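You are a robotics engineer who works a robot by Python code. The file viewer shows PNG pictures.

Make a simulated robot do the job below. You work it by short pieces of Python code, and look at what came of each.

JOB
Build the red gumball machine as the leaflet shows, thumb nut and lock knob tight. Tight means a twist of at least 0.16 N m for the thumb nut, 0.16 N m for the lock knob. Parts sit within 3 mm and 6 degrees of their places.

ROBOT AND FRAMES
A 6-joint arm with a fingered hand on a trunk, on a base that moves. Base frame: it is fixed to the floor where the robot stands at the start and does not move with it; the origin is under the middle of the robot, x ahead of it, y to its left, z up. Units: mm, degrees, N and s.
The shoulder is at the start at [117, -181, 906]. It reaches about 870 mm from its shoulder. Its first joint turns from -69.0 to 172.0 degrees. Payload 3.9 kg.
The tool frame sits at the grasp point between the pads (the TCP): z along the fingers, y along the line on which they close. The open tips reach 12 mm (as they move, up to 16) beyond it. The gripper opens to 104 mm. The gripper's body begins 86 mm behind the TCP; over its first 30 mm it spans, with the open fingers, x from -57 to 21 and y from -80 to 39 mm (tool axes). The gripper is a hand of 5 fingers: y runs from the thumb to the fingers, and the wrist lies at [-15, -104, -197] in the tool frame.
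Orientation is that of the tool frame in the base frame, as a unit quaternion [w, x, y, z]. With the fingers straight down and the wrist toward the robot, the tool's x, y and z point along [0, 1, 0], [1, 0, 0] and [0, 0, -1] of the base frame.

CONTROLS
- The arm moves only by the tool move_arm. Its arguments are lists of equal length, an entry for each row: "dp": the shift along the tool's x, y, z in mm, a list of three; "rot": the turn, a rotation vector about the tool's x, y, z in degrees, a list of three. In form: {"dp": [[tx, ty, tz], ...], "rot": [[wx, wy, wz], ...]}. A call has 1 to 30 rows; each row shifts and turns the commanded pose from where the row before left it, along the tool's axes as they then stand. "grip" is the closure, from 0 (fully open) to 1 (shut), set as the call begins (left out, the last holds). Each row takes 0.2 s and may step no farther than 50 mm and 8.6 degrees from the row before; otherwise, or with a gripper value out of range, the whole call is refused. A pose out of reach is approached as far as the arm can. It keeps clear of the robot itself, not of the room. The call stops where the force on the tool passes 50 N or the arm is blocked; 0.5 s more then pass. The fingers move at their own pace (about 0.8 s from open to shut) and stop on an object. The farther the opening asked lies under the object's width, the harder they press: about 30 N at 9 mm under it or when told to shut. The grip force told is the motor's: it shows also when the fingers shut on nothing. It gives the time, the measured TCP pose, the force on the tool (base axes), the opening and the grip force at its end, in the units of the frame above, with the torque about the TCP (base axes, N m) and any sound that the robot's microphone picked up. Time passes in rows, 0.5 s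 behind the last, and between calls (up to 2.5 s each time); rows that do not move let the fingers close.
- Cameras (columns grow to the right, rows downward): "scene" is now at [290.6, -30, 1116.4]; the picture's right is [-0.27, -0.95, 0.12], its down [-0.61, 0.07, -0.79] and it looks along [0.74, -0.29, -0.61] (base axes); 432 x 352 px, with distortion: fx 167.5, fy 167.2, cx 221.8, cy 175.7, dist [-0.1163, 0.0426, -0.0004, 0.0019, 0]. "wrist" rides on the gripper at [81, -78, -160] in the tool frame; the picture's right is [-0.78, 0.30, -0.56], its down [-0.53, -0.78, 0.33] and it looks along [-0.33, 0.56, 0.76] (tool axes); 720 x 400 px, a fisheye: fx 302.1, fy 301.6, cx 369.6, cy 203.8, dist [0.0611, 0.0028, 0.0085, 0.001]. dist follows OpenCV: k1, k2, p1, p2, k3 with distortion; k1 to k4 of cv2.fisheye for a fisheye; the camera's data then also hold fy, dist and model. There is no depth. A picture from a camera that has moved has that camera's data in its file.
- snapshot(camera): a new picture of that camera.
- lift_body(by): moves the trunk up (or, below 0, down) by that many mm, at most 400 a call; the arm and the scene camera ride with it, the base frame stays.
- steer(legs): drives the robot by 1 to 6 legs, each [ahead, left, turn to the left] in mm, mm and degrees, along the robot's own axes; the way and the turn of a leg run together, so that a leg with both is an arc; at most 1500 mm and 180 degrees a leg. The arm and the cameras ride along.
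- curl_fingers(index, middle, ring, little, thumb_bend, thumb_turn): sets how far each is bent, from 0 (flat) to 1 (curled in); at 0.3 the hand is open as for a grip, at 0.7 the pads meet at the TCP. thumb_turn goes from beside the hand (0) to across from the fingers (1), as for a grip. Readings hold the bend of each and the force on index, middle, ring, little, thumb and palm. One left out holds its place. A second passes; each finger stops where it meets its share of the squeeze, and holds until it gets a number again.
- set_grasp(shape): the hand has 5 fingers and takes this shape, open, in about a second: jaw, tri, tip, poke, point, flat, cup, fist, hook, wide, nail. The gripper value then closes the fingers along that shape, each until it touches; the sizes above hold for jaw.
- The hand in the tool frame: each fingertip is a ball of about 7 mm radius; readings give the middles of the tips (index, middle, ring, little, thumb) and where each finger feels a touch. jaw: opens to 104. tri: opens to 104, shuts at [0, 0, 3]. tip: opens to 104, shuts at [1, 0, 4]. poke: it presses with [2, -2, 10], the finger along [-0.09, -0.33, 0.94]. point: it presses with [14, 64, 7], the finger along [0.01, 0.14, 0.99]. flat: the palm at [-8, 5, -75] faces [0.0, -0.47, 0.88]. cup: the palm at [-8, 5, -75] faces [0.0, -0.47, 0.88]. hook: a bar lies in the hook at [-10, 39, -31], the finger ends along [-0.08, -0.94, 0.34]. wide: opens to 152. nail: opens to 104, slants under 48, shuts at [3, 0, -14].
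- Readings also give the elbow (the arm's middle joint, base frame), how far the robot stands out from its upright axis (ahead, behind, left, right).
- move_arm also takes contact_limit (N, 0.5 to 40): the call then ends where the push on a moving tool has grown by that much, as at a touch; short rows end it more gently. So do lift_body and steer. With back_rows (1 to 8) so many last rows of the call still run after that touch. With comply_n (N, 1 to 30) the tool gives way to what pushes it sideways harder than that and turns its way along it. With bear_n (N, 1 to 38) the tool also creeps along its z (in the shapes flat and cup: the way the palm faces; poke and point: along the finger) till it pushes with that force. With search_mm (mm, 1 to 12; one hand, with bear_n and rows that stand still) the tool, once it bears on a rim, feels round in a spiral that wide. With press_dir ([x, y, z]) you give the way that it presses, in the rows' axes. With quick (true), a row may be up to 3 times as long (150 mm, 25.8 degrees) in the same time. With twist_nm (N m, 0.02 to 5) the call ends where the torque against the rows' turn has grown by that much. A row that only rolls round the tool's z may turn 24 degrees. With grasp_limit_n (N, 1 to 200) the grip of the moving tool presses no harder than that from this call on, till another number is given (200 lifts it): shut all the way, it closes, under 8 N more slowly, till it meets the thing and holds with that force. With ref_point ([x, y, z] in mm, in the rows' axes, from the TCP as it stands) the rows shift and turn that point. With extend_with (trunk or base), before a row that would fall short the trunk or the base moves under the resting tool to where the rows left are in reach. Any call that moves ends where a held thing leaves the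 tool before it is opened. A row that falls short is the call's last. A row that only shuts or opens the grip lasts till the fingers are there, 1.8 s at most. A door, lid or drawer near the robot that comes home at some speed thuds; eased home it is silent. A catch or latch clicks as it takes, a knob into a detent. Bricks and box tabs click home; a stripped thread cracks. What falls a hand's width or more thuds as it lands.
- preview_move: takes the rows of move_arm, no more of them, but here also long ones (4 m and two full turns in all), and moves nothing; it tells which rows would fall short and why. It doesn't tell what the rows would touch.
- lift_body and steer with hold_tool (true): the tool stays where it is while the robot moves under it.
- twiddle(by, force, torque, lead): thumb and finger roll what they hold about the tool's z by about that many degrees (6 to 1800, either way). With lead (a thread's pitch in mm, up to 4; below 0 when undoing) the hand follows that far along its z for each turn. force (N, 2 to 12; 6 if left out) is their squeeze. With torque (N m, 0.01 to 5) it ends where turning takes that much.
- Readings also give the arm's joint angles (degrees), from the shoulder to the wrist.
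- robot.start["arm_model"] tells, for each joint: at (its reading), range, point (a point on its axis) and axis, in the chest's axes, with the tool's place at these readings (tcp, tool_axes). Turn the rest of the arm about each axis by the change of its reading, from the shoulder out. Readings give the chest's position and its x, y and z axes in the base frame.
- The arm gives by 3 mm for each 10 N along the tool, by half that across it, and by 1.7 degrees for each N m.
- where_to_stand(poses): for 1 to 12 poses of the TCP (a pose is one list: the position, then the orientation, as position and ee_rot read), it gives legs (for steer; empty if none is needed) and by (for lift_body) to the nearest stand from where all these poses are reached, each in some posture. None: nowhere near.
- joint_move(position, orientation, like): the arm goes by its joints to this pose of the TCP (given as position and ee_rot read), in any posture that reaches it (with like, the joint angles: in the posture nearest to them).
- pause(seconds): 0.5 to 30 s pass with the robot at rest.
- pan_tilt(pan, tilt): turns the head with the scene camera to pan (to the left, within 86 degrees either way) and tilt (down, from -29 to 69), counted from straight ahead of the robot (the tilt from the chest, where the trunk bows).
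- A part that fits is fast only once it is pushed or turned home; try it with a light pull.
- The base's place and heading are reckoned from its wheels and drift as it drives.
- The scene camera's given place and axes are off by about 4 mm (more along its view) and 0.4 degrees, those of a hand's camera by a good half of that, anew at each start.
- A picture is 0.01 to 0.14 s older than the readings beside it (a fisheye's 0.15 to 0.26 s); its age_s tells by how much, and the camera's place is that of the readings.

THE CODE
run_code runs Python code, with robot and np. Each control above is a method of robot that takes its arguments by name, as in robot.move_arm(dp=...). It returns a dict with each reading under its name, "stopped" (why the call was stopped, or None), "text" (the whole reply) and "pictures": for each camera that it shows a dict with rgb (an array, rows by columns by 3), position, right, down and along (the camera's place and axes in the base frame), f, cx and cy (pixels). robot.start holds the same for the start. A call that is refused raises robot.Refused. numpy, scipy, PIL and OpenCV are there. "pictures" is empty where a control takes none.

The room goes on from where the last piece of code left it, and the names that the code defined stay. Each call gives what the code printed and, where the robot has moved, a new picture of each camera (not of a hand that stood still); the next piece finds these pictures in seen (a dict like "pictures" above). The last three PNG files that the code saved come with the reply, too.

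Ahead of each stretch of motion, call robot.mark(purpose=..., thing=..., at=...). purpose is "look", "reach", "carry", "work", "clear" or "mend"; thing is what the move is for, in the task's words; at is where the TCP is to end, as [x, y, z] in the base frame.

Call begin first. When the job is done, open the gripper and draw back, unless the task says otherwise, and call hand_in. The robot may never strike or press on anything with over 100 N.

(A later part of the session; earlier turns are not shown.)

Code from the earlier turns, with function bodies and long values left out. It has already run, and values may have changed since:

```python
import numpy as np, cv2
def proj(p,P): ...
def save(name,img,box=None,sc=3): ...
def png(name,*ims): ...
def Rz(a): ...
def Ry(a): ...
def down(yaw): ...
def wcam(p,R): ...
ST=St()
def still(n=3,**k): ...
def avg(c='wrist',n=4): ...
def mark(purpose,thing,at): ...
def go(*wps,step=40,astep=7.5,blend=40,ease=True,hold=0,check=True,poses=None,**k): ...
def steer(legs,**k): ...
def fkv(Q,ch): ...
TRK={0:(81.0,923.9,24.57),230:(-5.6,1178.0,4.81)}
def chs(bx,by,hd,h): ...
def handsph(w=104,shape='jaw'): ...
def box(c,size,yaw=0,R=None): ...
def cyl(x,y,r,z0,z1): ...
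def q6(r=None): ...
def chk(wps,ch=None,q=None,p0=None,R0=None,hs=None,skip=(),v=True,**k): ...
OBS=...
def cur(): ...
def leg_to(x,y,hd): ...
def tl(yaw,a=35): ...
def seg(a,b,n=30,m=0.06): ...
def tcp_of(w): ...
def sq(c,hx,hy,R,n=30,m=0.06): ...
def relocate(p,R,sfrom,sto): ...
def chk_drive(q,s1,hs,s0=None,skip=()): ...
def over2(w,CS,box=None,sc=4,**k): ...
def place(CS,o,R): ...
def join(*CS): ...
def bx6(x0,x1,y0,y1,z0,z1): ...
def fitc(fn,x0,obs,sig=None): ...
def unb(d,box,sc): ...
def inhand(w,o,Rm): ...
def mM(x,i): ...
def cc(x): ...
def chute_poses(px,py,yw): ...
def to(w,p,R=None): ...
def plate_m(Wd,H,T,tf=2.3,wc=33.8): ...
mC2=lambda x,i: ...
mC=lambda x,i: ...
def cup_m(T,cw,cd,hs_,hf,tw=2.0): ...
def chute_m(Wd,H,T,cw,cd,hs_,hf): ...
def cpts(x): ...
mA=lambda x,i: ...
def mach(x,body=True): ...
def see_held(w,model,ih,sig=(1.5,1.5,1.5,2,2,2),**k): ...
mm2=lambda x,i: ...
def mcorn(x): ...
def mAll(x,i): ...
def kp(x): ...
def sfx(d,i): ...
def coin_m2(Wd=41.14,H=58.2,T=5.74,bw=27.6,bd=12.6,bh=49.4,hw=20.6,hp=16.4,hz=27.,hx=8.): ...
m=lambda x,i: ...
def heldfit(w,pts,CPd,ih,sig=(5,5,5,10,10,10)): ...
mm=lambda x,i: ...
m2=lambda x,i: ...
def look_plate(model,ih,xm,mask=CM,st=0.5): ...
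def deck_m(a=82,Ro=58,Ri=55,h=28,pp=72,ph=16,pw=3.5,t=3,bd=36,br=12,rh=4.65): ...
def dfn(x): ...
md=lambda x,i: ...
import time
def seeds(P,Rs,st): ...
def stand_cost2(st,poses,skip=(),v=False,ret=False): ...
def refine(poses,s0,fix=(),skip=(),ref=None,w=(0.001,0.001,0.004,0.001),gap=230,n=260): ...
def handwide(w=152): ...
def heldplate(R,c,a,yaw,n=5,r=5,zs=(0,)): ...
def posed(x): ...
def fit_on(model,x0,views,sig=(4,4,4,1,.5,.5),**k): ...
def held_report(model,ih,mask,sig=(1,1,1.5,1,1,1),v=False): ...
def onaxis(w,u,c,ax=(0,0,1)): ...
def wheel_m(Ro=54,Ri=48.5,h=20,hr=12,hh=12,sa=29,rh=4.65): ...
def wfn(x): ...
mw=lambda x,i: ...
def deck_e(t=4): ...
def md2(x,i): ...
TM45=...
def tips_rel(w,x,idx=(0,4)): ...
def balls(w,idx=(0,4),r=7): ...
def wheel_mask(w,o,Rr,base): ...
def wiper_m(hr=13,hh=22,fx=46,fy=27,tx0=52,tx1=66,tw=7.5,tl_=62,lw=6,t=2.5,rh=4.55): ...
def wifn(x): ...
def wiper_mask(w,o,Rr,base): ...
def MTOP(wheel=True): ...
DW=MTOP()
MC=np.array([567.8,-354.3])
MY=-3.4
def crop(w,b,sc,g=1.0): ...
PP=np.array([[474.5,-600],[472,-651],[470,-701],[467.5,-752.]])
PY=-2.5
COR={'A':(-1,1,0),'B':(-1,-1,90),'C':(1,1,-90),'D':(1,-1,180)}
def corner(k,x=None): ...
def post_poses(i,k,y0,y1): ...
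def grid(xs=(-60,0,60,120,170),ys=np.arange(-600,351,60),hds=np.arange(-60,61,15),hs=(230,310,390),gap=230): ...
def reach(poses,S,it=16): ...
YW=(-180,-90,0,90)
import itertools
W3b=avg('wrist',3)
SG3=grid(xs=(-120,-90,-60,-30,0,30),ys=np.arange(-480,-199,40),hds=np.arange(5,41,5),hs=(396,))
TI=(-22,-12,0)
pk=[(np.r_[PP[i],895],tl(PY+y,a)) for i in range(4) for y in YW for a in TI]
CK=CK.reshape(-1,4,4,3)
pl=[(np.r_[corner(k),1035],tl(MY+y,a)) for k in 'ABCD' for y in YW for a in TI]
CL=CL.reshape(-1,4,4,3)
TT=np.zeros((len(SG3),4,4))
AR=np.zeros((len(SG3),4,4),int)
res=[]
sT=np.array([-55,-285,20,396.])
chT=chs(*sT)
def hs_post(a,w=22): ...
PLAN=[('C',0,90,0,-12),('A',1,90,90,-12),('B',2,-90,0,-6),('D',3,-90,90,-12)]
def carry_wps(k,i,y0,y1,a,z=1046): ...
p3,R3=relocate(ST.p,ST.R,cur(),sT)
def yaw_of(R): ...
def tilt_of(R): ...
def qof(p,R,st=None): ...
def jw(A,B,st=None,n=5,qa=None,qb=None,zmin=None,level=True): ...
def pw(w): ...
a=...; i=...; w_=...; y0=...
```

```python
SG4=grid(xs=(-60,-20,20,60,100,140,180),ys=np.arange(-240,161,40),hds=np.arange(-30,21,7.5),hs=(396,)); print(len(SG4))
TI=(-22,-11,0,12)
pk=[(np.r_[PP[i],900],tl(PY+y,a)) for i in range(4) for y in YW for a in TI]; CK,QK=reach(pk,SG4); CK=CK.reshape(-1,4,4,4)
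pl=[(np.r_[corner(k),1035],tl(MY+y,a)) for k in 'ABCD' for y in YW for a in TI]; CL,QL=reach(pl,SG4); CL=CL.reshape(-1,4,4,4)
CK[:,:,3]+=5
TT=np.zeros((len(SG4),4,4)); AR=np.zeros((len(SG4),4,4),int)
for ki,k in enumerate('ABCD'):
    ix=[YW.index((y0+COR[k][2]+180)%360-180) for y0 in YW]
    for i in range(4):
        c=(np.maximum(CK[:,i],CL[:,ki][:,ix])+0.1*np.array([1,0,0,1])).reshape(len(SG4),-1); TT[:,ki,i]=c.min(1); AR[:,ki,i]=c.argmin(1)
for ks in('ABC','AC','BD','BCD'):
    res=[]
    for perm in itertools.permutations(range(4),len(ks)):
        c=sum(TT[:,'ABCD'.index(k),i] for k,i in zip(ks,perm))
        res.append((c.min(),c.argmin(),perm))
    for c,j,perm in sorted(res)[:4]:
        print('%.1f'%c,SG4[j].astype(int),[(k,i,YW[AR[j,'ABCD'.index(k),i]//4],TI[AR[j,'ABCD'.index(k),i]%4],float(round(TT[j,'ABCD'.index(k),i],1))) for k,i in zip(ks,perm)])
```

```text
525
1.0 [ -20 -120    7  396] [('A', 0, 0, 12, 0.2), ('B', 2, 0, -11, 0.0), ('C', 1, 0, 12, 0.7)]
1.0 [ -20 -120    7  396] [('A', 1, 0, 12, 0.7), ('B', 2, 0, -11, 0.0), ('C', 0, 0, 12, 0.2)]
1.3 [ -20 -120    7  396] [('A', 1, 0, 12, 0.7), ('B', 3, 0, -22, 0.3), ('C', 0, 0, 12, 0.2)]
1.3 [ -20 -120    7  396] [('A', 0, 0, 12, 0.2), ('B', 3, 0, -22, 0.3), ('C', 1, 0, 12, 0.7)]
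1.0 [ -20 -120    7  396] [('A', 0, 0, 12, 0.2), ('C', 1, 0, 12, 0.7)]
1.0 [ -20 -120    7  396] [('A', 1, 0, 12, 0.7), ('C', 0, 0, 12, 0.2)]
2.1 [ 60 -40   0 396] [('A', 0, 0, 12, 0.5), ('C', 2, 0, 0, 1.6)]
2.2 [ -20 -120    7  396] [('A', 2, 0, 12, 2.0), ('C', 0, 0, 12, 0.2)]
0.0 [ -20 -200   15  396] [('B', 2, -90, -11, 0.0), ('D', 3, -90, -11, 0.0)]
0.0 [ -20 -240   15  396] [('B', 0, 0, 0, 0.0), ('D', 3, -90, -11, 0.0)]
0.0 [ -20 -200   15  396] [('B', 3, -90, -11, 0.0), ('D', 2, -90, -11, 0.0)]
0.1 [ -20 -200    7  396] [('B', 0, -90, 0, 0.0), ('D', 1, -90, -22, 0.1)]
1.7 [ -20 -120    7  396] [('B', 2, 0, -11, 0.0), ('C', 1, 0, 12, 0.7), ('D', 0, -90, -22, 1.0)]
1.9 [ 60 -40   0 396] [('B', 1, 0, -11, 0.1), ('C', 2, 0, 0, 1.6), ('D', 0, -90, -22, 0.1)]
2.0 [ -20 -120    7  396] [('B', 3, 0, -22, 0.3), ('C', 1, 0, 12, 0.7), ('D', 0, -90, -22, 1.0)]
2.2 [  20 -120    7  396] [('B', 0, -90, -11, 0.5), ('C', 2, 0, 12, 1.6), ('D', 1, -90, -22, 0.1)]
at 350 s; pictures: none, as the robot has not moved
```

```python
im=W3b['rgb'].copy()
for a,col in[(12,(255,0,0)),(5,(255,128,0)),(0,(0,0,255)),(-11,(255,0,255))]:
    R=tl(0,a); cam=wcam(np.zeros(3),R)
    for z in(8,-130): cv2.polylines(im,[proj(cam,np.array([[-7.6,-7.6,z],[7.6,-7.6,z],[7.6,7.6,z],[-7.6,7.6,z]])).round().astype(np.int32)],True,col,1)
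    cv2.polylines(im,[proj(cam,seg([0,0,8],[0,0,-130],10,0)).round().astype(np.int32)],False,col,1)
save('a.png',im,(220,200,420,380),5)
sT=np.array([-15,-115,7,396.]); sT2=np.array([-20,-200,15,396.])
PLAN=[('C',0,0,-90,6,sT),('A',1,0,0,8,sT),('B',2,0,90,-11,sT),('D',3,-90,90,-11,sT2)]
for k,i,y0,y1,a,st in PLAN:
    A=(np.r_[PP[i],930],tl(PY+y0,a)); B=(np.r_[corner(k),1044],tl(MY+y1,a))
    w_=jw(A,B,st,zmin=[930,1020,1044,1044,1044,1044]); print(k,qof(*A,st).round(),qof(*B,st).round()); pw(w_)
    c=chk([A]+w_,ch=chs(*st),q=qof(*A,st),p0=A[0]-[0,0,50],R0=A[1],hs=hs_post(a),skip=('posts','table'),blend=30)
```

```text
C [ -8.  61.  90.  60. -44.  12.] [ 62.  -9.  30. -41. -98. 106.]
[((501, -617, 1020), -26), ((534, -578, 1044), -48), ((578, -494, 1044), -68), ((621, -388, 1044), -83), ((649, -281, 1044), -93)]
err 0.0 sv 38 margin 14 dq 14 q [ 62.  -9.  30. -41. -98. 106.] {'rod': (-3, 33), 'ring': (2, 44), 'pin11': (15, 44), 'pin1-1': (29, 44)}
A [ -4.  64.  79.  75. -44.  -3.] [ 18.  -0. 118.  -0. -99.  13.]
[((477, -551, 1020), 4), ((490, -460, 1044), 8), ((503, -381, 1044), 8), ((507, -318, 1044), 4), ((494, -272, 1044), -3)]
err 3.4 sv 1 margin 12 dq 15 q [ 18.  -0. 118.  -0. -99.  13.] {'ring': (2, 44), 'pin-11': (15, 44), 'rod': (17, 19), 'pin-1-1': (18, 44)}
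B [ -5.  61.  80.  49. -43.   3.] [ 20.  50.  99.  85. -92. -67.]
[((479, -646, 1020), 10), ((487, -588, 1044), 26), ((491, -531, 1044), 44), ((491, -476, 1044), 64), ((485, -427, 1044), 86)]
err 60.1 sv 13 margin 23 dq 20 q [ 20.  50.  99.  85. -92. -67.] {'pin-1-1': (15, 44), 'deckp': (33, 44), 'ring': (37, 44), 'body': (43, 44)}
D [ 17.  44.  64.   4. -97.  84.] [ 49.  31.  62.  59. -98. -80.]
[((489, -681, 1020), -64), ((516, -617, 1044), -25), ((549, -560, 1044), 18), ((593, -502, 1044), 54), ((640, -436, 1044), 86)]
err 0.0 sv 26 margin 13 dq 12 q [ 49.  31.  62.  59. -98. -80.] {'pin1-1': (15, 44), 'leaflet': (32, 44), 'deckp': (33, 44), 'ring': (40, 44)}
at 350 s; pictures: a.png
```

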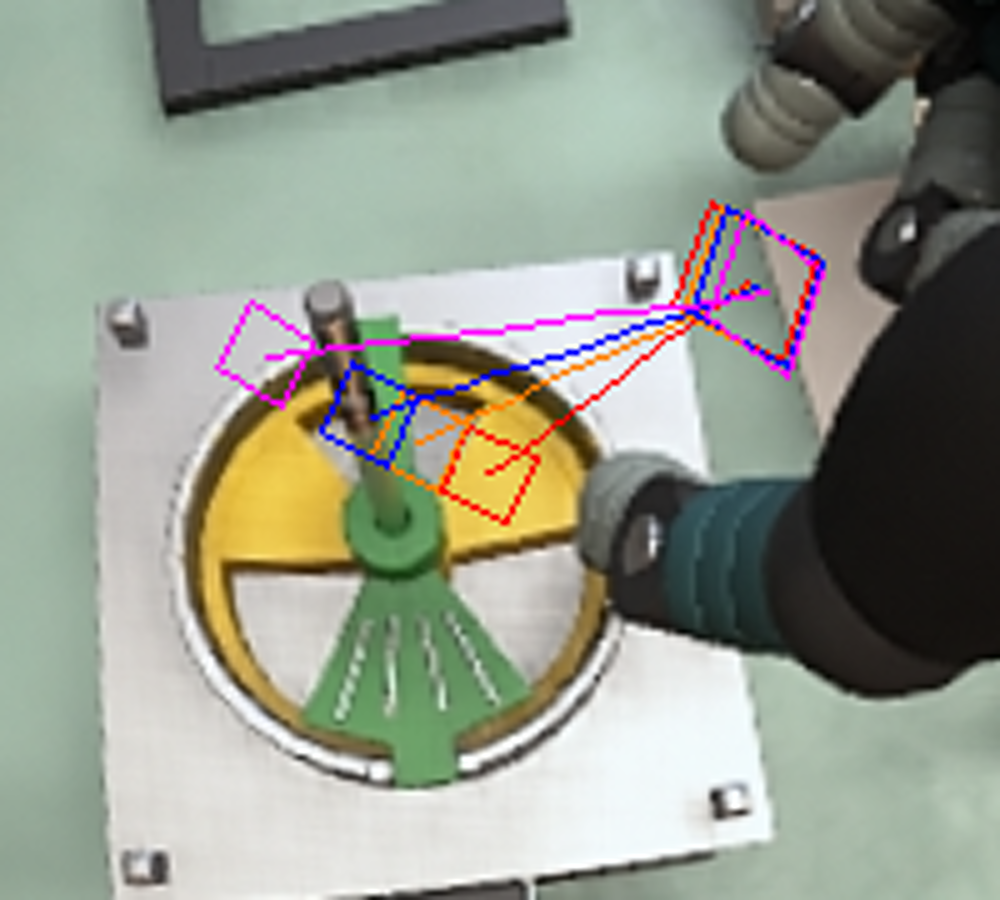

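```python
HD=np.arange(-45,46,7.5); XS_=(-120,-80,-40,0,40,80); YS_=np.arange(-480,1,60)
SG5=np.array([[x,y,a,396] for x in XS_ for y in YS_ for a in HD],float); print(len(SG5)); t0=time.time()
TI=(-12,0,10)
def reach2(poses,S):
    C,Q=reach(poses,S); return C+np.maximum(0,Q[...,1]-48)/12,Q
CK=np.maximum(*[reach2([(np.r_[PP[i],z],tl(PY+y,a)) for i in range(4) for y in YW for a in TI],SG5)[0] for z in(885,1000)]).reshape(-1,len(HD),4,4,3)
CL=reach2([(np.r_[corner(k),1040],tl(MY+y,a)) for k in 'ABCD' for y in YW for a in TI],SG5)[0].reshape(-1,len(HD),4,4,3); print(time.time()-t0)
XY=SG5[::len(HD),:2]; dH=np.abs(HD[:,None]-HD[None]); pen=(dH>0)*0.3+dH*0.008
TT=np.zeros((len(XY),4,4)); AR={}
for ki,k in enumerate('ABCD'):
    ix=[YW.index((y0+COR[k][2]+180)%360-180) for y0 in YW]
    for i in range(4):
        c=CK[:,:,None,i]+CL[:,None,:,ki][...,ix,:]+pen[None,:,:,None,None]+0.1*np.array([0,0,1])+np.array([.3,.1,0,.4])[:,None]
        cc=c.reshape(len(XY),-1); TT[:,ki,i]=cc.min(1); AR[ki,i]=np.array(np.unravel_index(cc.argmin(1),c.shape[1:])).T
res=[]
for perm in itertools.permutations(range(4)):
    c=sum(TT[:,ki,perm[ki]] for ki in range(4)); res.append((c.min(),c.argmin(),perm))
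for c,j,perm in sorted(res)[:12]:
    print('%.1f'%c,XY[j].astype(int),[('ABCD'[ki],perm[ki],float(HD[AR[ki,perm[ki]][j][0]]),float(HD[AR[ki,perm[ki]][j][1]]),YW[AR[ki,perm[ki]][j][2]],TI[AR[ki,perm[ki]][j][3]],float(round(TT[j,ki,perm[ki]],1))) for ki in range(4)])
```

```text
702
13.927416324615479
2.8 [ -40 -360] [('A', 1, 7.5, 45.0, 0, 10, 0.9), ('B', 2, 7.5, 22.5, 0, -12, 0.4), ('C', 0, 15.0, 30.0, 90, 0, 0.8), ('D', 3, -7.5, 30.0, -90, 0, 0.7)]
2.8 [ -40 -300] [('A', 2, 0.0, 37.5, 0, 10, 0.7), ('B', 0, 15.0, 15.0, 0, -12, 0.2), ('C', 1, 7.5, 22.5, 90, -12, 0.9), ('D', 3, -7.5, 30.0, -90, 0, 1.0)]
2.8 [ -40 -300] [('A', 3, 0.0, 37.5, 0, 10, 0.7), ('B', 0, 15.0, 15.0, 0, -12, 0.2), ('C', 1, 7.5, 22.5, 90, -12, 0.9), ('D', 2, -7.5, 30.0, -90, 0, 1.0)]
2.9 [ -40 -360] [('A', 2, 0.0, 45.0, 0, 10, 0.9), ('B', 1, 15.0, 22.5, 0, -12, 0.4), ('C', 0, 15.0, 30.0, 90, 0, 0.8), ('D', 3, -7.5, 30.0, -90, 0, 0.7)]
2.9 [ -40 -360] [('A', 0, 15.0, 37.5, 90, 0, 0.9), ('B', 2, 7.5, 22.5, 0, -12, 0.4), ('C', 1, 7.5, 30.0, 90, -12, 0.9), ('D', 3, -7.5, 30.0, -90, 0, 0.7)]
2.9 [ -40 -300] [('A', 3, 0.0, 37.5, 0, 10, 0.7), ('B', 1, 7.5, 15.0, 0, -12, 0.4), ('C', 0, 7.5, 22.5, 90, -12, 0.8), ('D', 2, -7.5, 30.0, -90, 0, 1.0)]
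2.9 [ -40 -360] [('A', 1, 7.5, 45.0, 0, 10, 0.9), ('B', 0, 15.0, 22.5, 0, -12, 0.4), ('C', 2, 7.5, 30.0, 90, -12, 1.0), ('D', 3, -7.5, 30.0, -90, 0, 0.7)]
2.9 [ -40 -360] [('A', 0, 15.0, 37.5, 90, 0, 0.9), ('B', 1, 15.0, 22.5, 0, -12, 0.4), ('C', 2, 7.5, 30.0, 90, -12, 1.0), ('D', 3, -7.5, 30.0, -90, 0, 0.7)]
2.9 [ -40 -300] [('A', 1, 0.0, 37.5, 0, 10, 0.7), ('B', 3, 0.0, 15.0, 0, -12, 0.4), ('C', 0, 7.5, 22.5, 90, -12, 0.8), ('D', 2, -7.5, 30.0, -90, 0, 1.0)]
3.0 [ -40 -300] [('A', 0, 7.5, 37.5, 0, 10, 0.6), ('B', 3, 0.0, 15.0, 0, -12, 0.4), ('C', 1, 7.5, 22.5, 90, -12, 0.9), ('D', 2, -7.5, 30.0, -90, 0, 1.0)]
3.4 [   0 -240] [('A', 2, -7.5, 30.0, 0, 10, 1.3), ('B', 3, 7.5, 7.5, -90, 10, 0.2), ('C', 0, 0.0, 22.5, 90, -12, 0.9), ('D', 1, -15.0, 0.0, -90, -12, 1.0)]
3.4 [   0 -120] [('A', 2, -7.5, 15.0, 0, 0, 0.7), ('B', 3, 0.0, 0.0, -90, 10, 0.2), ('C', 1, -7.5, 7.5, 0, 10, 0.8), ('D', 0, -7.5, 15.0, -90, -12, 1.7)]
at 350 s; pictures: none, as the robot has not moved
```

```python
BXY=np.array([-40,-350.]); st_=lambda hd:np.r_[BXY,hd,396.]
s1=st_(6); chk_drive(q6(),s1,handsph(42,'tip')); p3,R3=relocate(ST.p,ST.R,cur(),s1); print(p3)
aA=8; Rg=tl(PY,aA); preP=np.r_[PP[1]+[-3,0],965]
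w_=jw((p3,R3),(preP,Rg),s1,qa=q6(),n=3); pw(w_)
c=chk(w_+[(np.r_[PP[1],880],Rg)],ch=chs(*s1),q=q6(),p0=p3,R0=R3,hs=handsph(42,'tip'),skip=('posts',))
mark('reach','post',preP)
steer([leg_to(*s1[:3])])
W4a=avg('wrist',3); S4a=avg('scene',3); save('a.png',S4a,sc=3)
```

```text
drive {'rod': (70, 21), 'leaflet': (147, 21), 'wiperhub': (197, 37), 'ring': (217, 37)} basepen 0
[ 596.2 -859.2 1135.3]
[((580, -796, 1063), -12), ((537, -723, 1002), -6), ((469, -651, 965), -2)]
err 0.0 sv 41 margin 38 dq 8 q [  3.  25.  97.  25. -62.  14.] {'leaflet': (92, 21), 'table': (131, 21), 'deckp': (197, 21), 'body': (204, 21)}
t 354.6 stop None | p [ 599.5 -858.9 1136.4] err [0. 0. 0.] rerr [0. 0. 0.] | F [-0.1, 0.3, 0.0] M [0.01, 0.01, 0.04] | w 44.1 gf 0.0 [0.0, 0.0, 0.0, 0.1, 0.0, 0.0] | q [53.4, 46.6, 0.0, 53.8, 53.6, -76.4, 7.2]
   base [-39.9, -352.5, 6.3] chest [-67.4, -358.6, 1344.3] out [625.0, 323.0, 285.0, 675.0]
at 355 s; pictures: scene, wrist, a.png
```

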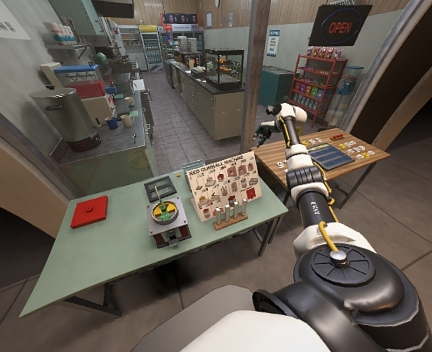

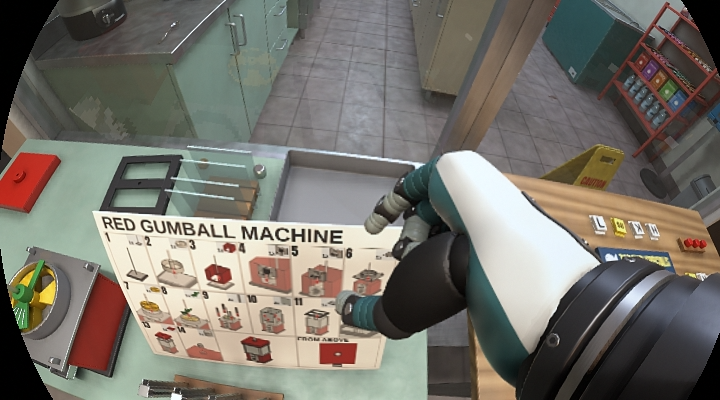

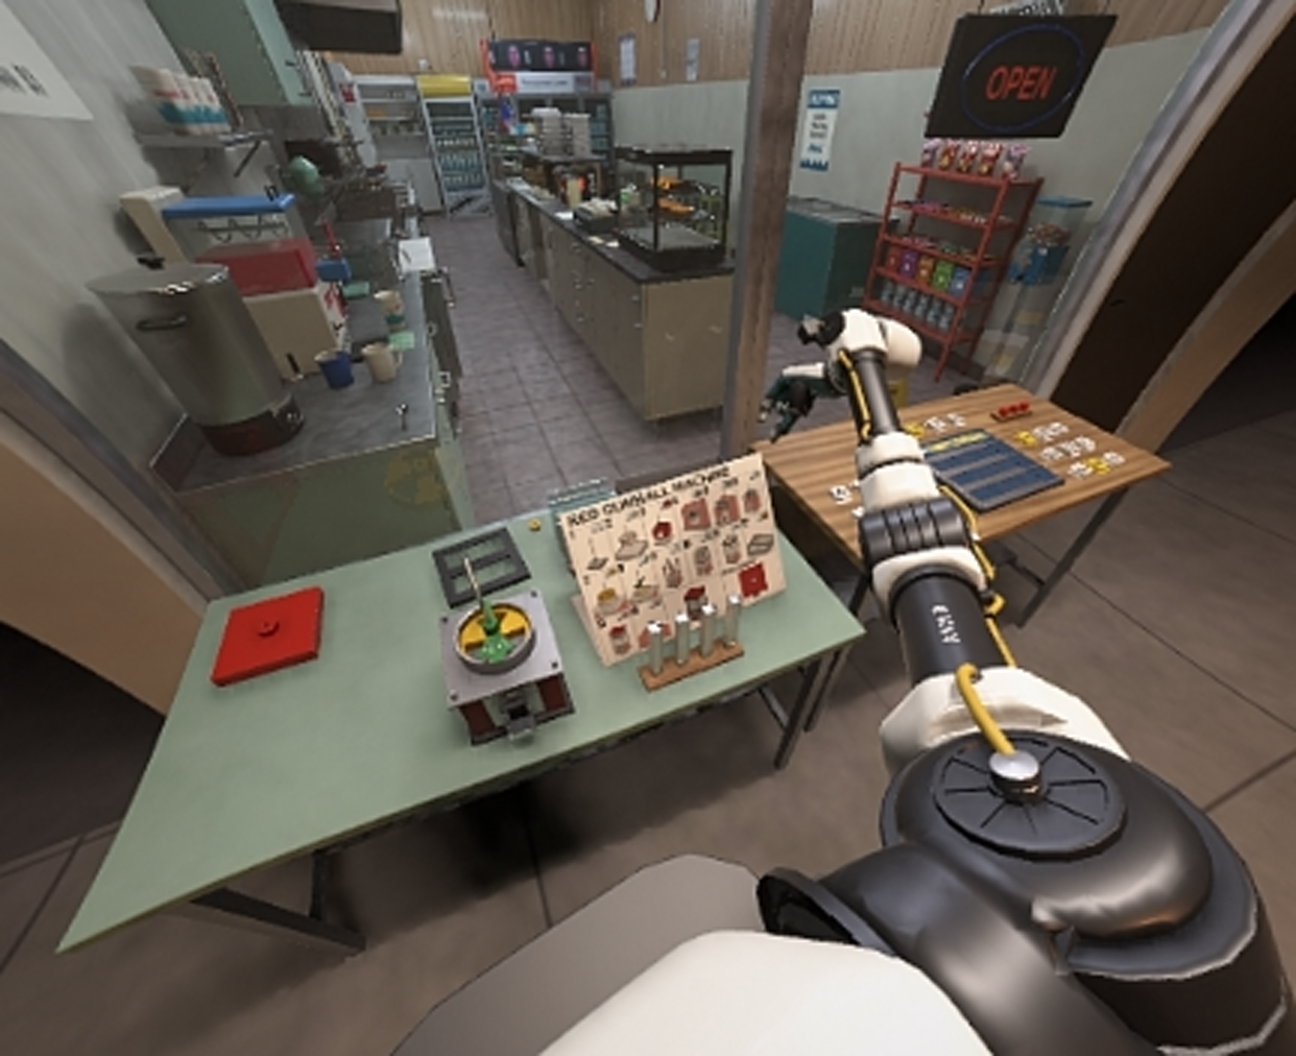

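```python
preP=np.r_[PP[1]+[-12,-8],960]
w_=jw((ST.p,ST.R),(preP,Rg),qa=q6(),n=3)
go(*w_,step=40,blend=30)
W4b=avg('wrist',4); W4b['mask']=TM45
def post_m(L=139,b=7.6,f=15.1,g=4.9,g2=4.2):
    """origin: middle of the top; channels toward +x and -y"""
    C=sq([0,0,0],b,b,np.eye(3),7,.15)+sq([0,0,-L],b,b,np.eye(3),6,.15)
    C+=[seg((i*b,j*b,0),(i*b,j*b,-L),24,.04) for i in(-1,1) for j in(-1,1)]
    for s in(-1,1):
        C+=[seg((f,s*g2,-8),(f,s*g2,-L),20,.04),seg((s*g2,-f,-8),(s*g2,-f,-L),20,.04)]
        C+=[seg((b,s*g2,-L),(f,s*g2,-L),4,.2),seg((s*g2,-b,-L),(s*g2,-f,-L),4,.2)]
    return C,[bx6(-b,b,-b,b,-L,0),bx6(0,f,-g2,g2,-L,0),bx6(-g2,g2,-f,0,-L,0)]
POST=post_m()
png('a.png',over2(W4b,join(*[place(POST,np.r_[p,887],Rz(PY)) for p in PP]),(190,150,440,400),5))
```

```text
t 357.5 stop None | p [ 459.9 -662.1  959.5] err [-0.1 -3.1 -0.5] rerr [ 0.2   0.1  -0.09] | F [-0.5, 0.2, -1.0] M [0.0, 0.01, 0.0] | w 44.1 gf 0.0 [0.0, 0.1, 0.1, 0.0, 0.0, 0.0] | q [2.2, 34.5, 0.0, 110.3, 30.0, -71.7, 23.5]
   > joints allow a turn about the tool's z of: [90.0, -110.0]
box (190, 150, 440, 400) sc 5
at 358 s; pictures: scene, wrist, a.png
```

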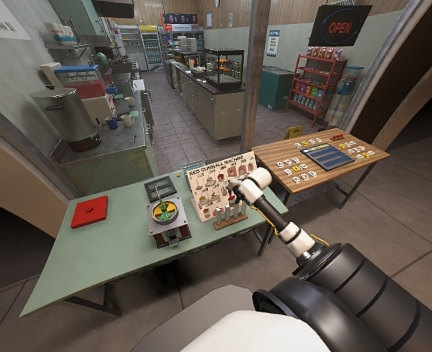

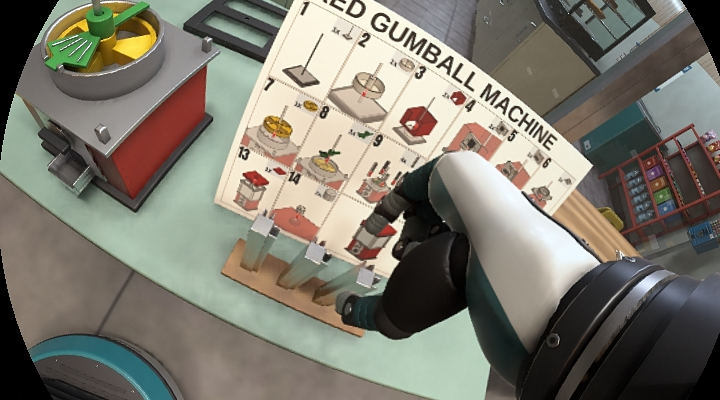

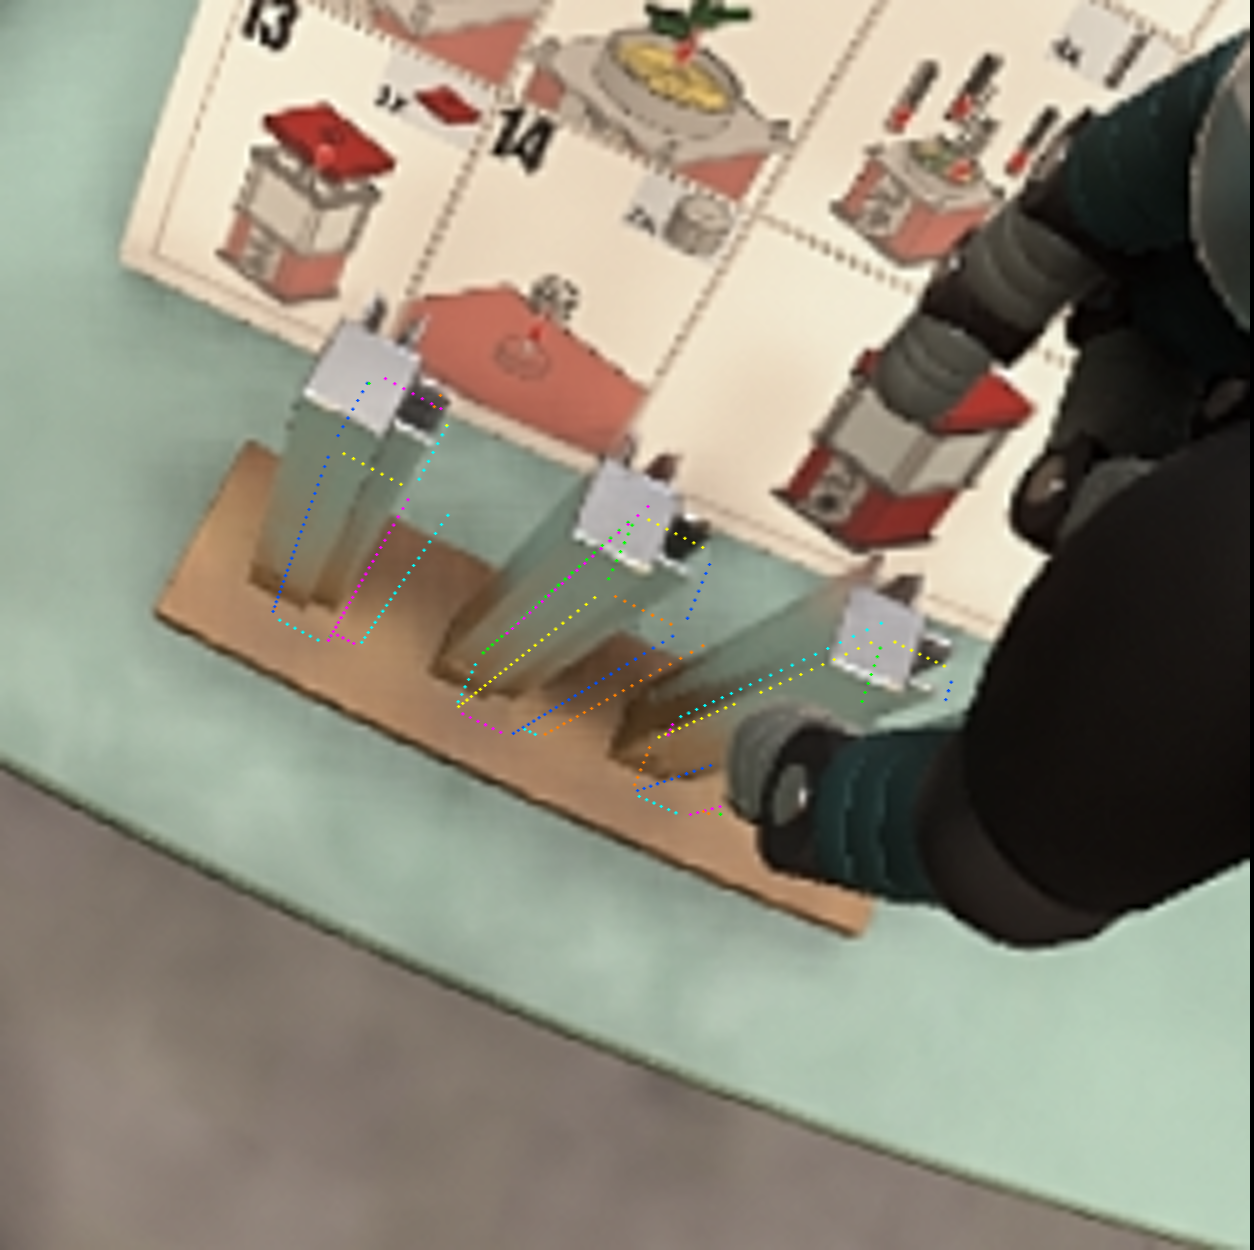

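```python
pts=unb({'0a':(303,395),'0b':(345,320),'0c':(420,357),'0d':(383,435),'0A':(248,582),'0D':(303,612),'1a':(574,533),'1b':(607,459),'1c':(683,494),'1d':(650,568),'1A':(432,672),'1D':(486,700),'2a':(829,659),'2b':(852,587),'2c':(920,616),'2d':(900,689),'2A':(610,755),'2D':(662,782)},(190,150),5)
def pfn(x):
    zb,L,b=x[9:12]; out={}
    for i in range(3):
        for n,(sx,sy) in zip('abcd',[(-1,1),(1,1),(1,-1),(-1,-1)]):
            q=np.r_[x[3*i:3*i+2],zb]+Rz(x[3*i+2])@np.array([sx*b,sy*b,0]); out['%d%s'%(i,n)]=q+[0,0,L]; out['%d%s'%(i,n.upper())]=q
    return out
xp=fitc(pfn,np.r_[PP[0],PY,PP[1],PY,PP[2],PY,749,139,7.6],[(W4b,pts)],sig=[50,50,5]*3+[.1,50,5])
FULL=join(place(mach(np.zeros(4)),[0,0,-126.3],Rz(180)),DW)
xk,CSk=fit_on(FULL,[MC[0]+8,MC[1]+8,879,MY+180],[W4b],sig=(5,5,4,1,.4,.4))
png('a.png',over2(W4b,CSk,(0,0,240,230),5))
```

```text
corners x [ 479.62 -591.58   -1.05  478.2  -641.96   -1.42  476.11 -691.43   -0.02  749.    140.74    7.36] res 0.8
x [ 566.9  -348.61  878.36  177.      0.35   -0.13] 
 sd [0.15 0.23 0.27 0.07 0.1  0.07] n [389] mad [0.23]
box (0, 0, 240, 230) sc 5
at 358 s; pictures: a.png
```

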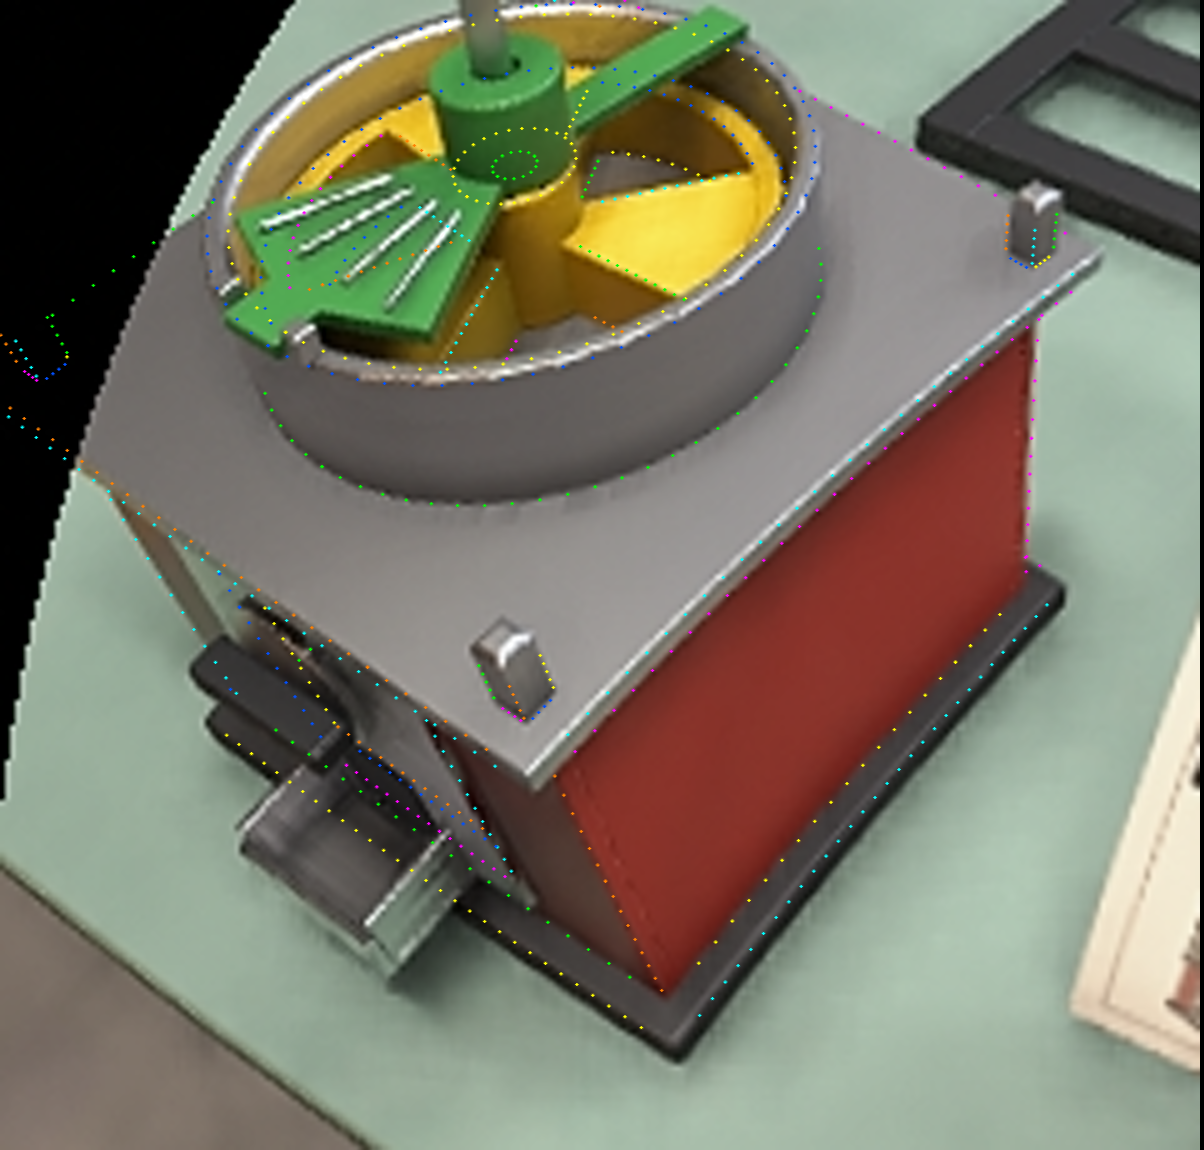

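```python
MC=xk[:2].copy(); MY=xk[3]-180; PP=np.array([xp[0:2],xp[3:5],xp[6:8],xp[6:8]+(xp[6:8]-xp[0:2])/2]); PY=-1.5; PZ=889.6
def upd_obs():
    OBS['rod']=cyl(MC[0],MC[1],4,740,1083); OBS['deckp']=box([MC[0],MC[1],876],[180,180,8],MY); OBS['ring']=cyl(MC[0],MC[1],62,876,917); OBS['wiperhub']=cyl(MC[0],MC[1],13,910,937); OBS['body']=box([MC[0],MC[1],810],[165,165,124],MY)
    for sx in(-1,1):
        for sy in(-1,1):
            q=MC+Rz(MY)[:2,:2]@np.array([sx,sy])*77.7; OBS['pin%d%d'%(sx,sy)]=cyl(q[0],q[1],6,876,898)
upd_obs()
POST=post_m(140.3,7.5,15.0)
def tipmid_tool(): T=np.array(ST.r['fingertips'])[[0,4]].mean(0); return np.array([0.4,-0.8,3.6])
Rg=tl(PY,aA); top1=np.r_[PP[1],PZ]; Gm=top1+Rz(PY)@np.array([3.2,0,-11])
G=Gm-Rg@tipmid_tool()
mark('reach','post',G)
go((to(W4b,G+[0,0,24]),Rg),step=20,grip=0.62)
W4c=avg('wrist',4); W4c['mask']=TM45
png('a.png',over2(W4c,join(*[place(POST,np.r_[p,PZ],Rz(PY)) for p in PP[:3]]),(230,180,410,330),7))
```

```text
t 358.9 stop None | p [ 479.3 -641.4  907.3] err [-2.06 -0.63  0.43] rerr [ 0.27  0.1  -0.04] | F [0.1, -0.4, -0.5] M [-0.04, -0.01, 0.01] | w 40.5 gf 0.1 [0.0, 0.0, 0.0, 0.0, 0.0, 0.1] | q [6.0, 24.4, 0.0, 100.0, 24.3, -67.5, 14.8]
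   > joints allow a turn about the tool's z of: [120.0, -120.0]
box (230, 180, 410, 330) sc 7
at 359 s; pictures: scene, wrist, a.png
```

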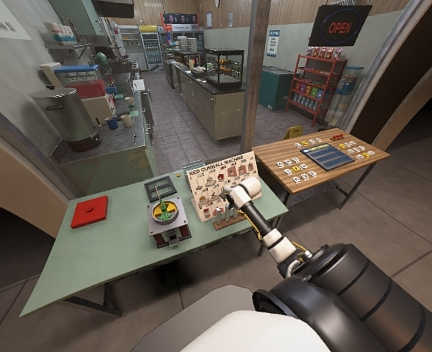

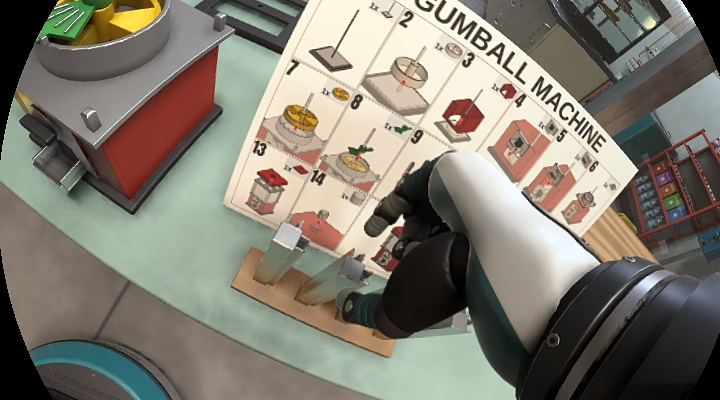

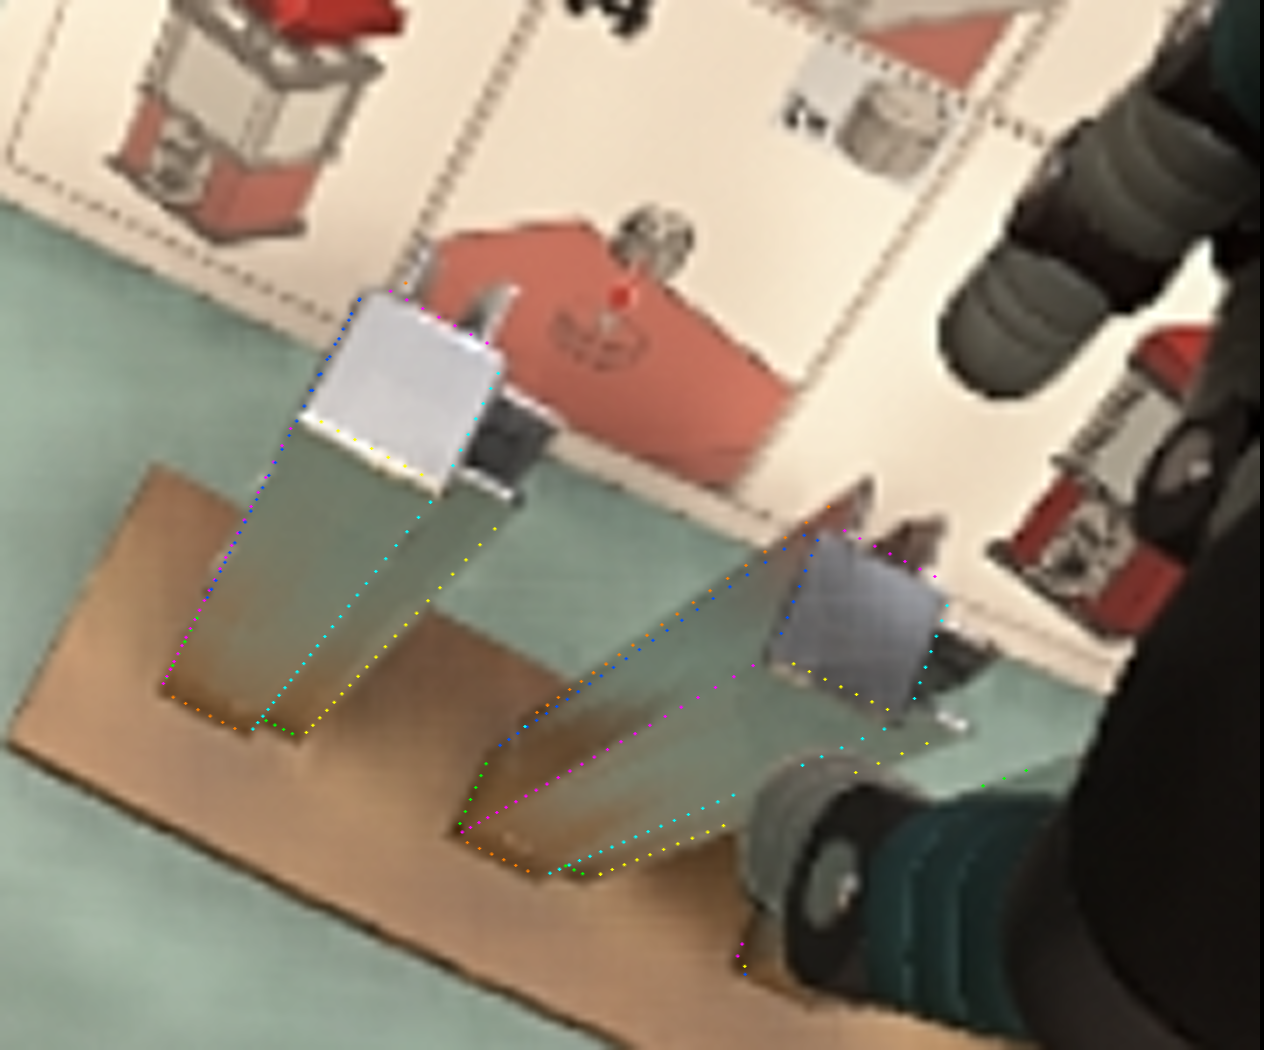

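```python
def grasp_post(w,top,yawp,dirn,depth=11,force=14):
    """dirn: unit vector (world) toward the channel that the pinch spans"""
    p,R=tcp_of(w); mid=np.array(ST.r['fingertips'])[[0,4]].mean(0)*[1,0,1]+[0,-0.8,0]
    d=top+dirn*3.2+[0,0,-depth]-(p+R@(mid*0.5+0.5*tipmid_tool())); print('move',d)
    Rk=ST.R.copy(); p0=ST.p+d
    r=go((p0+[0,0,13],Rk),(p0,Rk),step=7,blend=4,contact_limit=3)
    if r['stopped']: raise RuntimeError('touch')
    w2=avg('wrist',2); still(1,grip=1,grasp_limit_n=force); return w2
W4d=grasp_post(W4c,top1+[-0.4,0,0],PY,Rz(PY)[:,0])
ihp=inhand(W4d,top1,Rz(PY)); p0=ST.p.copy(); Rk=ST.R.copy()
mark('carry','post',p0+[0,0,45])
r=go(poses=[(p0+[0,0,z],Rk) for z in(0,1.5,5,10,16,23,31,39,45)],contact_limit=8)
W4e=avg('wrist',4)
p_,R_=tcp_of(W4e); png('a.png',over2(W4e,place(POST,p_+R_@ihp[0],R_@ihp[1]),(280,215,410,320),9),crop(W4e,(280,215,410,320),6))
```

```text
move [  1.86  -1.04 -24.94]
t 360.4 stop None | p [ 482.6 -642.   881.3] err [-0.62 -0.19 -0.63] rerr [0.2  0.18 0.05] | F [0.1, -0.7, -0.2] M [0.02, 0.01, 0.0] | w 40.5 gf 0.0 [0.1, 0.0, 0.0, 0.1, 0.0, 0.0] | q [6.1, 22.8, 0.0, 95.7, 23.6, -63.8, 12.7]
   > joints allow a turn about the tool's z of: [150.0, -100.0]
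t 362.2 stop None | p [ 482.5 -642.1  881.3] err [-0.72 -0.29 -0.63] rerr [0.2  0.18 0.05] | F [-1.1, 0.2, 0.3] M [0.0, 0.0, 0.0] | w 20.7 gf 14.0 [12.9, 0.1, 0.1, 0.0, 11.8, 0.0] | q [6.1, 22.8, 0.0, 95.8, 23.6, -63.8, 12.8]
   > mean force: [-0.13, -0.05, 0.04]
   > touch: [[1.3, 11.2, 3.3], -, -, -, [-0.5, -10.8, 2.7]]
   > joints allow a turn about the tool's z of: [150.0, -100.0]
t 364.8 stop None | p [ 482.1 -640.8  925.5] err [-1.12  1.01 -1.43] rerr [0.2  0.18 0.05] | F [-0.3, -0.4, -1.1] M [-0.01, 0.02, -0.01] | w 18.3 gf 14.1 [13.9, 0.0, 0.0, 0.0, 10.2, 0.1] | q [6.9, 25.5, 0.0, 102.2, 25.0, -70.3, 16.1]
   > touch: [[-1.5, 14.8, 5.6], -, -, -, [1.4, -6.8, 1.9]]
   > joints allow a turn about the tool's z of: [110.0, -120.0]
box (280, 215, 410, 320) sc 9
at 365 s; pictures: scene, wrist, a.png
```

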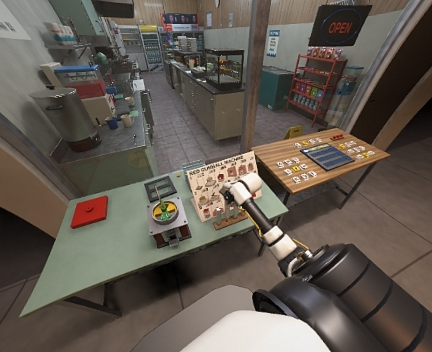

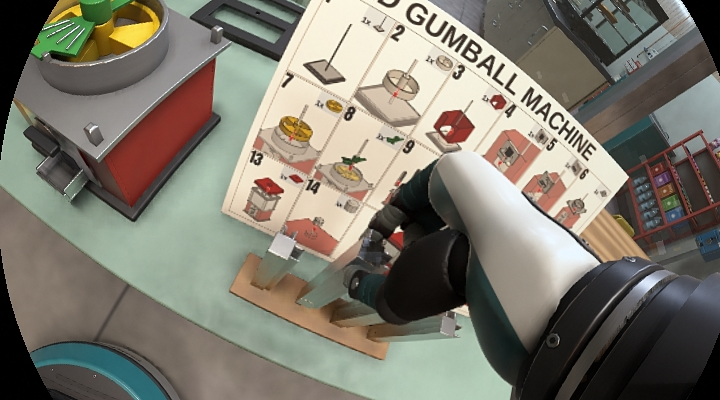

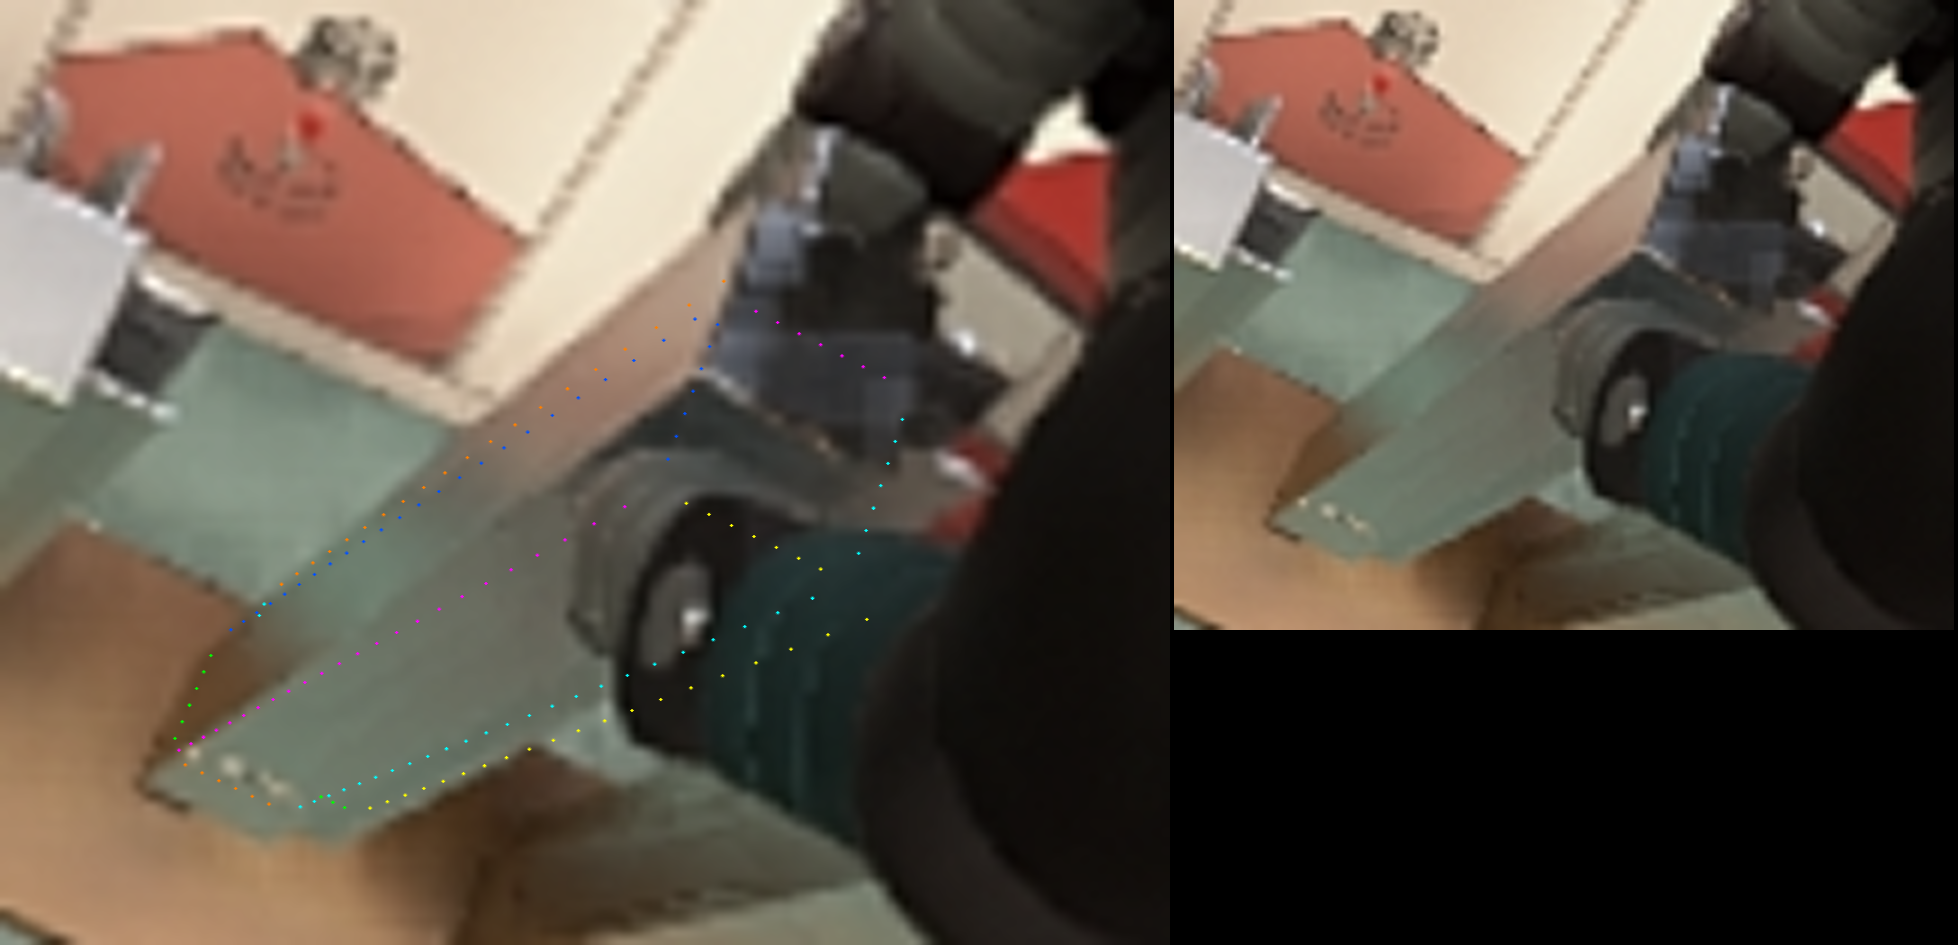

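```python
b_,f_,L_=7.5,15.0,140.3
PC={'a':(-b_,b_,0),'b':(b_,b_,0),'c':(b_,-b_,0),'d':(-b_,-b_,0),'A':(-b_,b_,-L_),'B':(b_,b_,-L_),'C':(b_,-b_,-L_),'D':(-b_,-b_,-L_),
    'y1':(-4.6,-f_,0),'y2':(4.6,-f_,0),'x1':(f_,4.6,0),'x2':(f_,-4.6,0),'Y1':(-4.2,-f_,-L_),'Y2':(4.2,-f_,-L_),'X1':(f_,4.2,-L_),'X2':(f_,-4.2,-L_)}
pts=unb({'a':(697,372),'b':(757,203),'A':(142,787),'D':(265,845),'Y1':(338,850),'y1':(985,478),'x1':(828,130)},(280,215),9)
o,Rr=heldfit(W4e,pts,PC,ihp,sig=(3,3,1.5,6,6,6)); ihp2=inhand(W4e,o,Rr); print(ihp[0],ihp2[0]); print(ST.r['fingertips'])
png('a.png',over2(W4e,place(POST,o,Rr),(280,215,410,320),9))
```

```text
corners x [ 7.3   0.21  0.24  0.36  5.3  -0.75] res 0.8
held [ 486.07 -640.17  934.25] [ 0.13  5.22 -2.21]
[ 1.41 -5.16 -8.01] [ 1.94  2.91 -8.65]
[[0.9, 14.2, 3.7], [-8.8, -3.0, -58.9], [-25.4, -3.7, -64.5], [-37.1, -6.9, -70.8], [1.1, -11.9, 2.3]]
box (280, 215, 410, 320) sc 9
at 365 s; pictures: a.png
```

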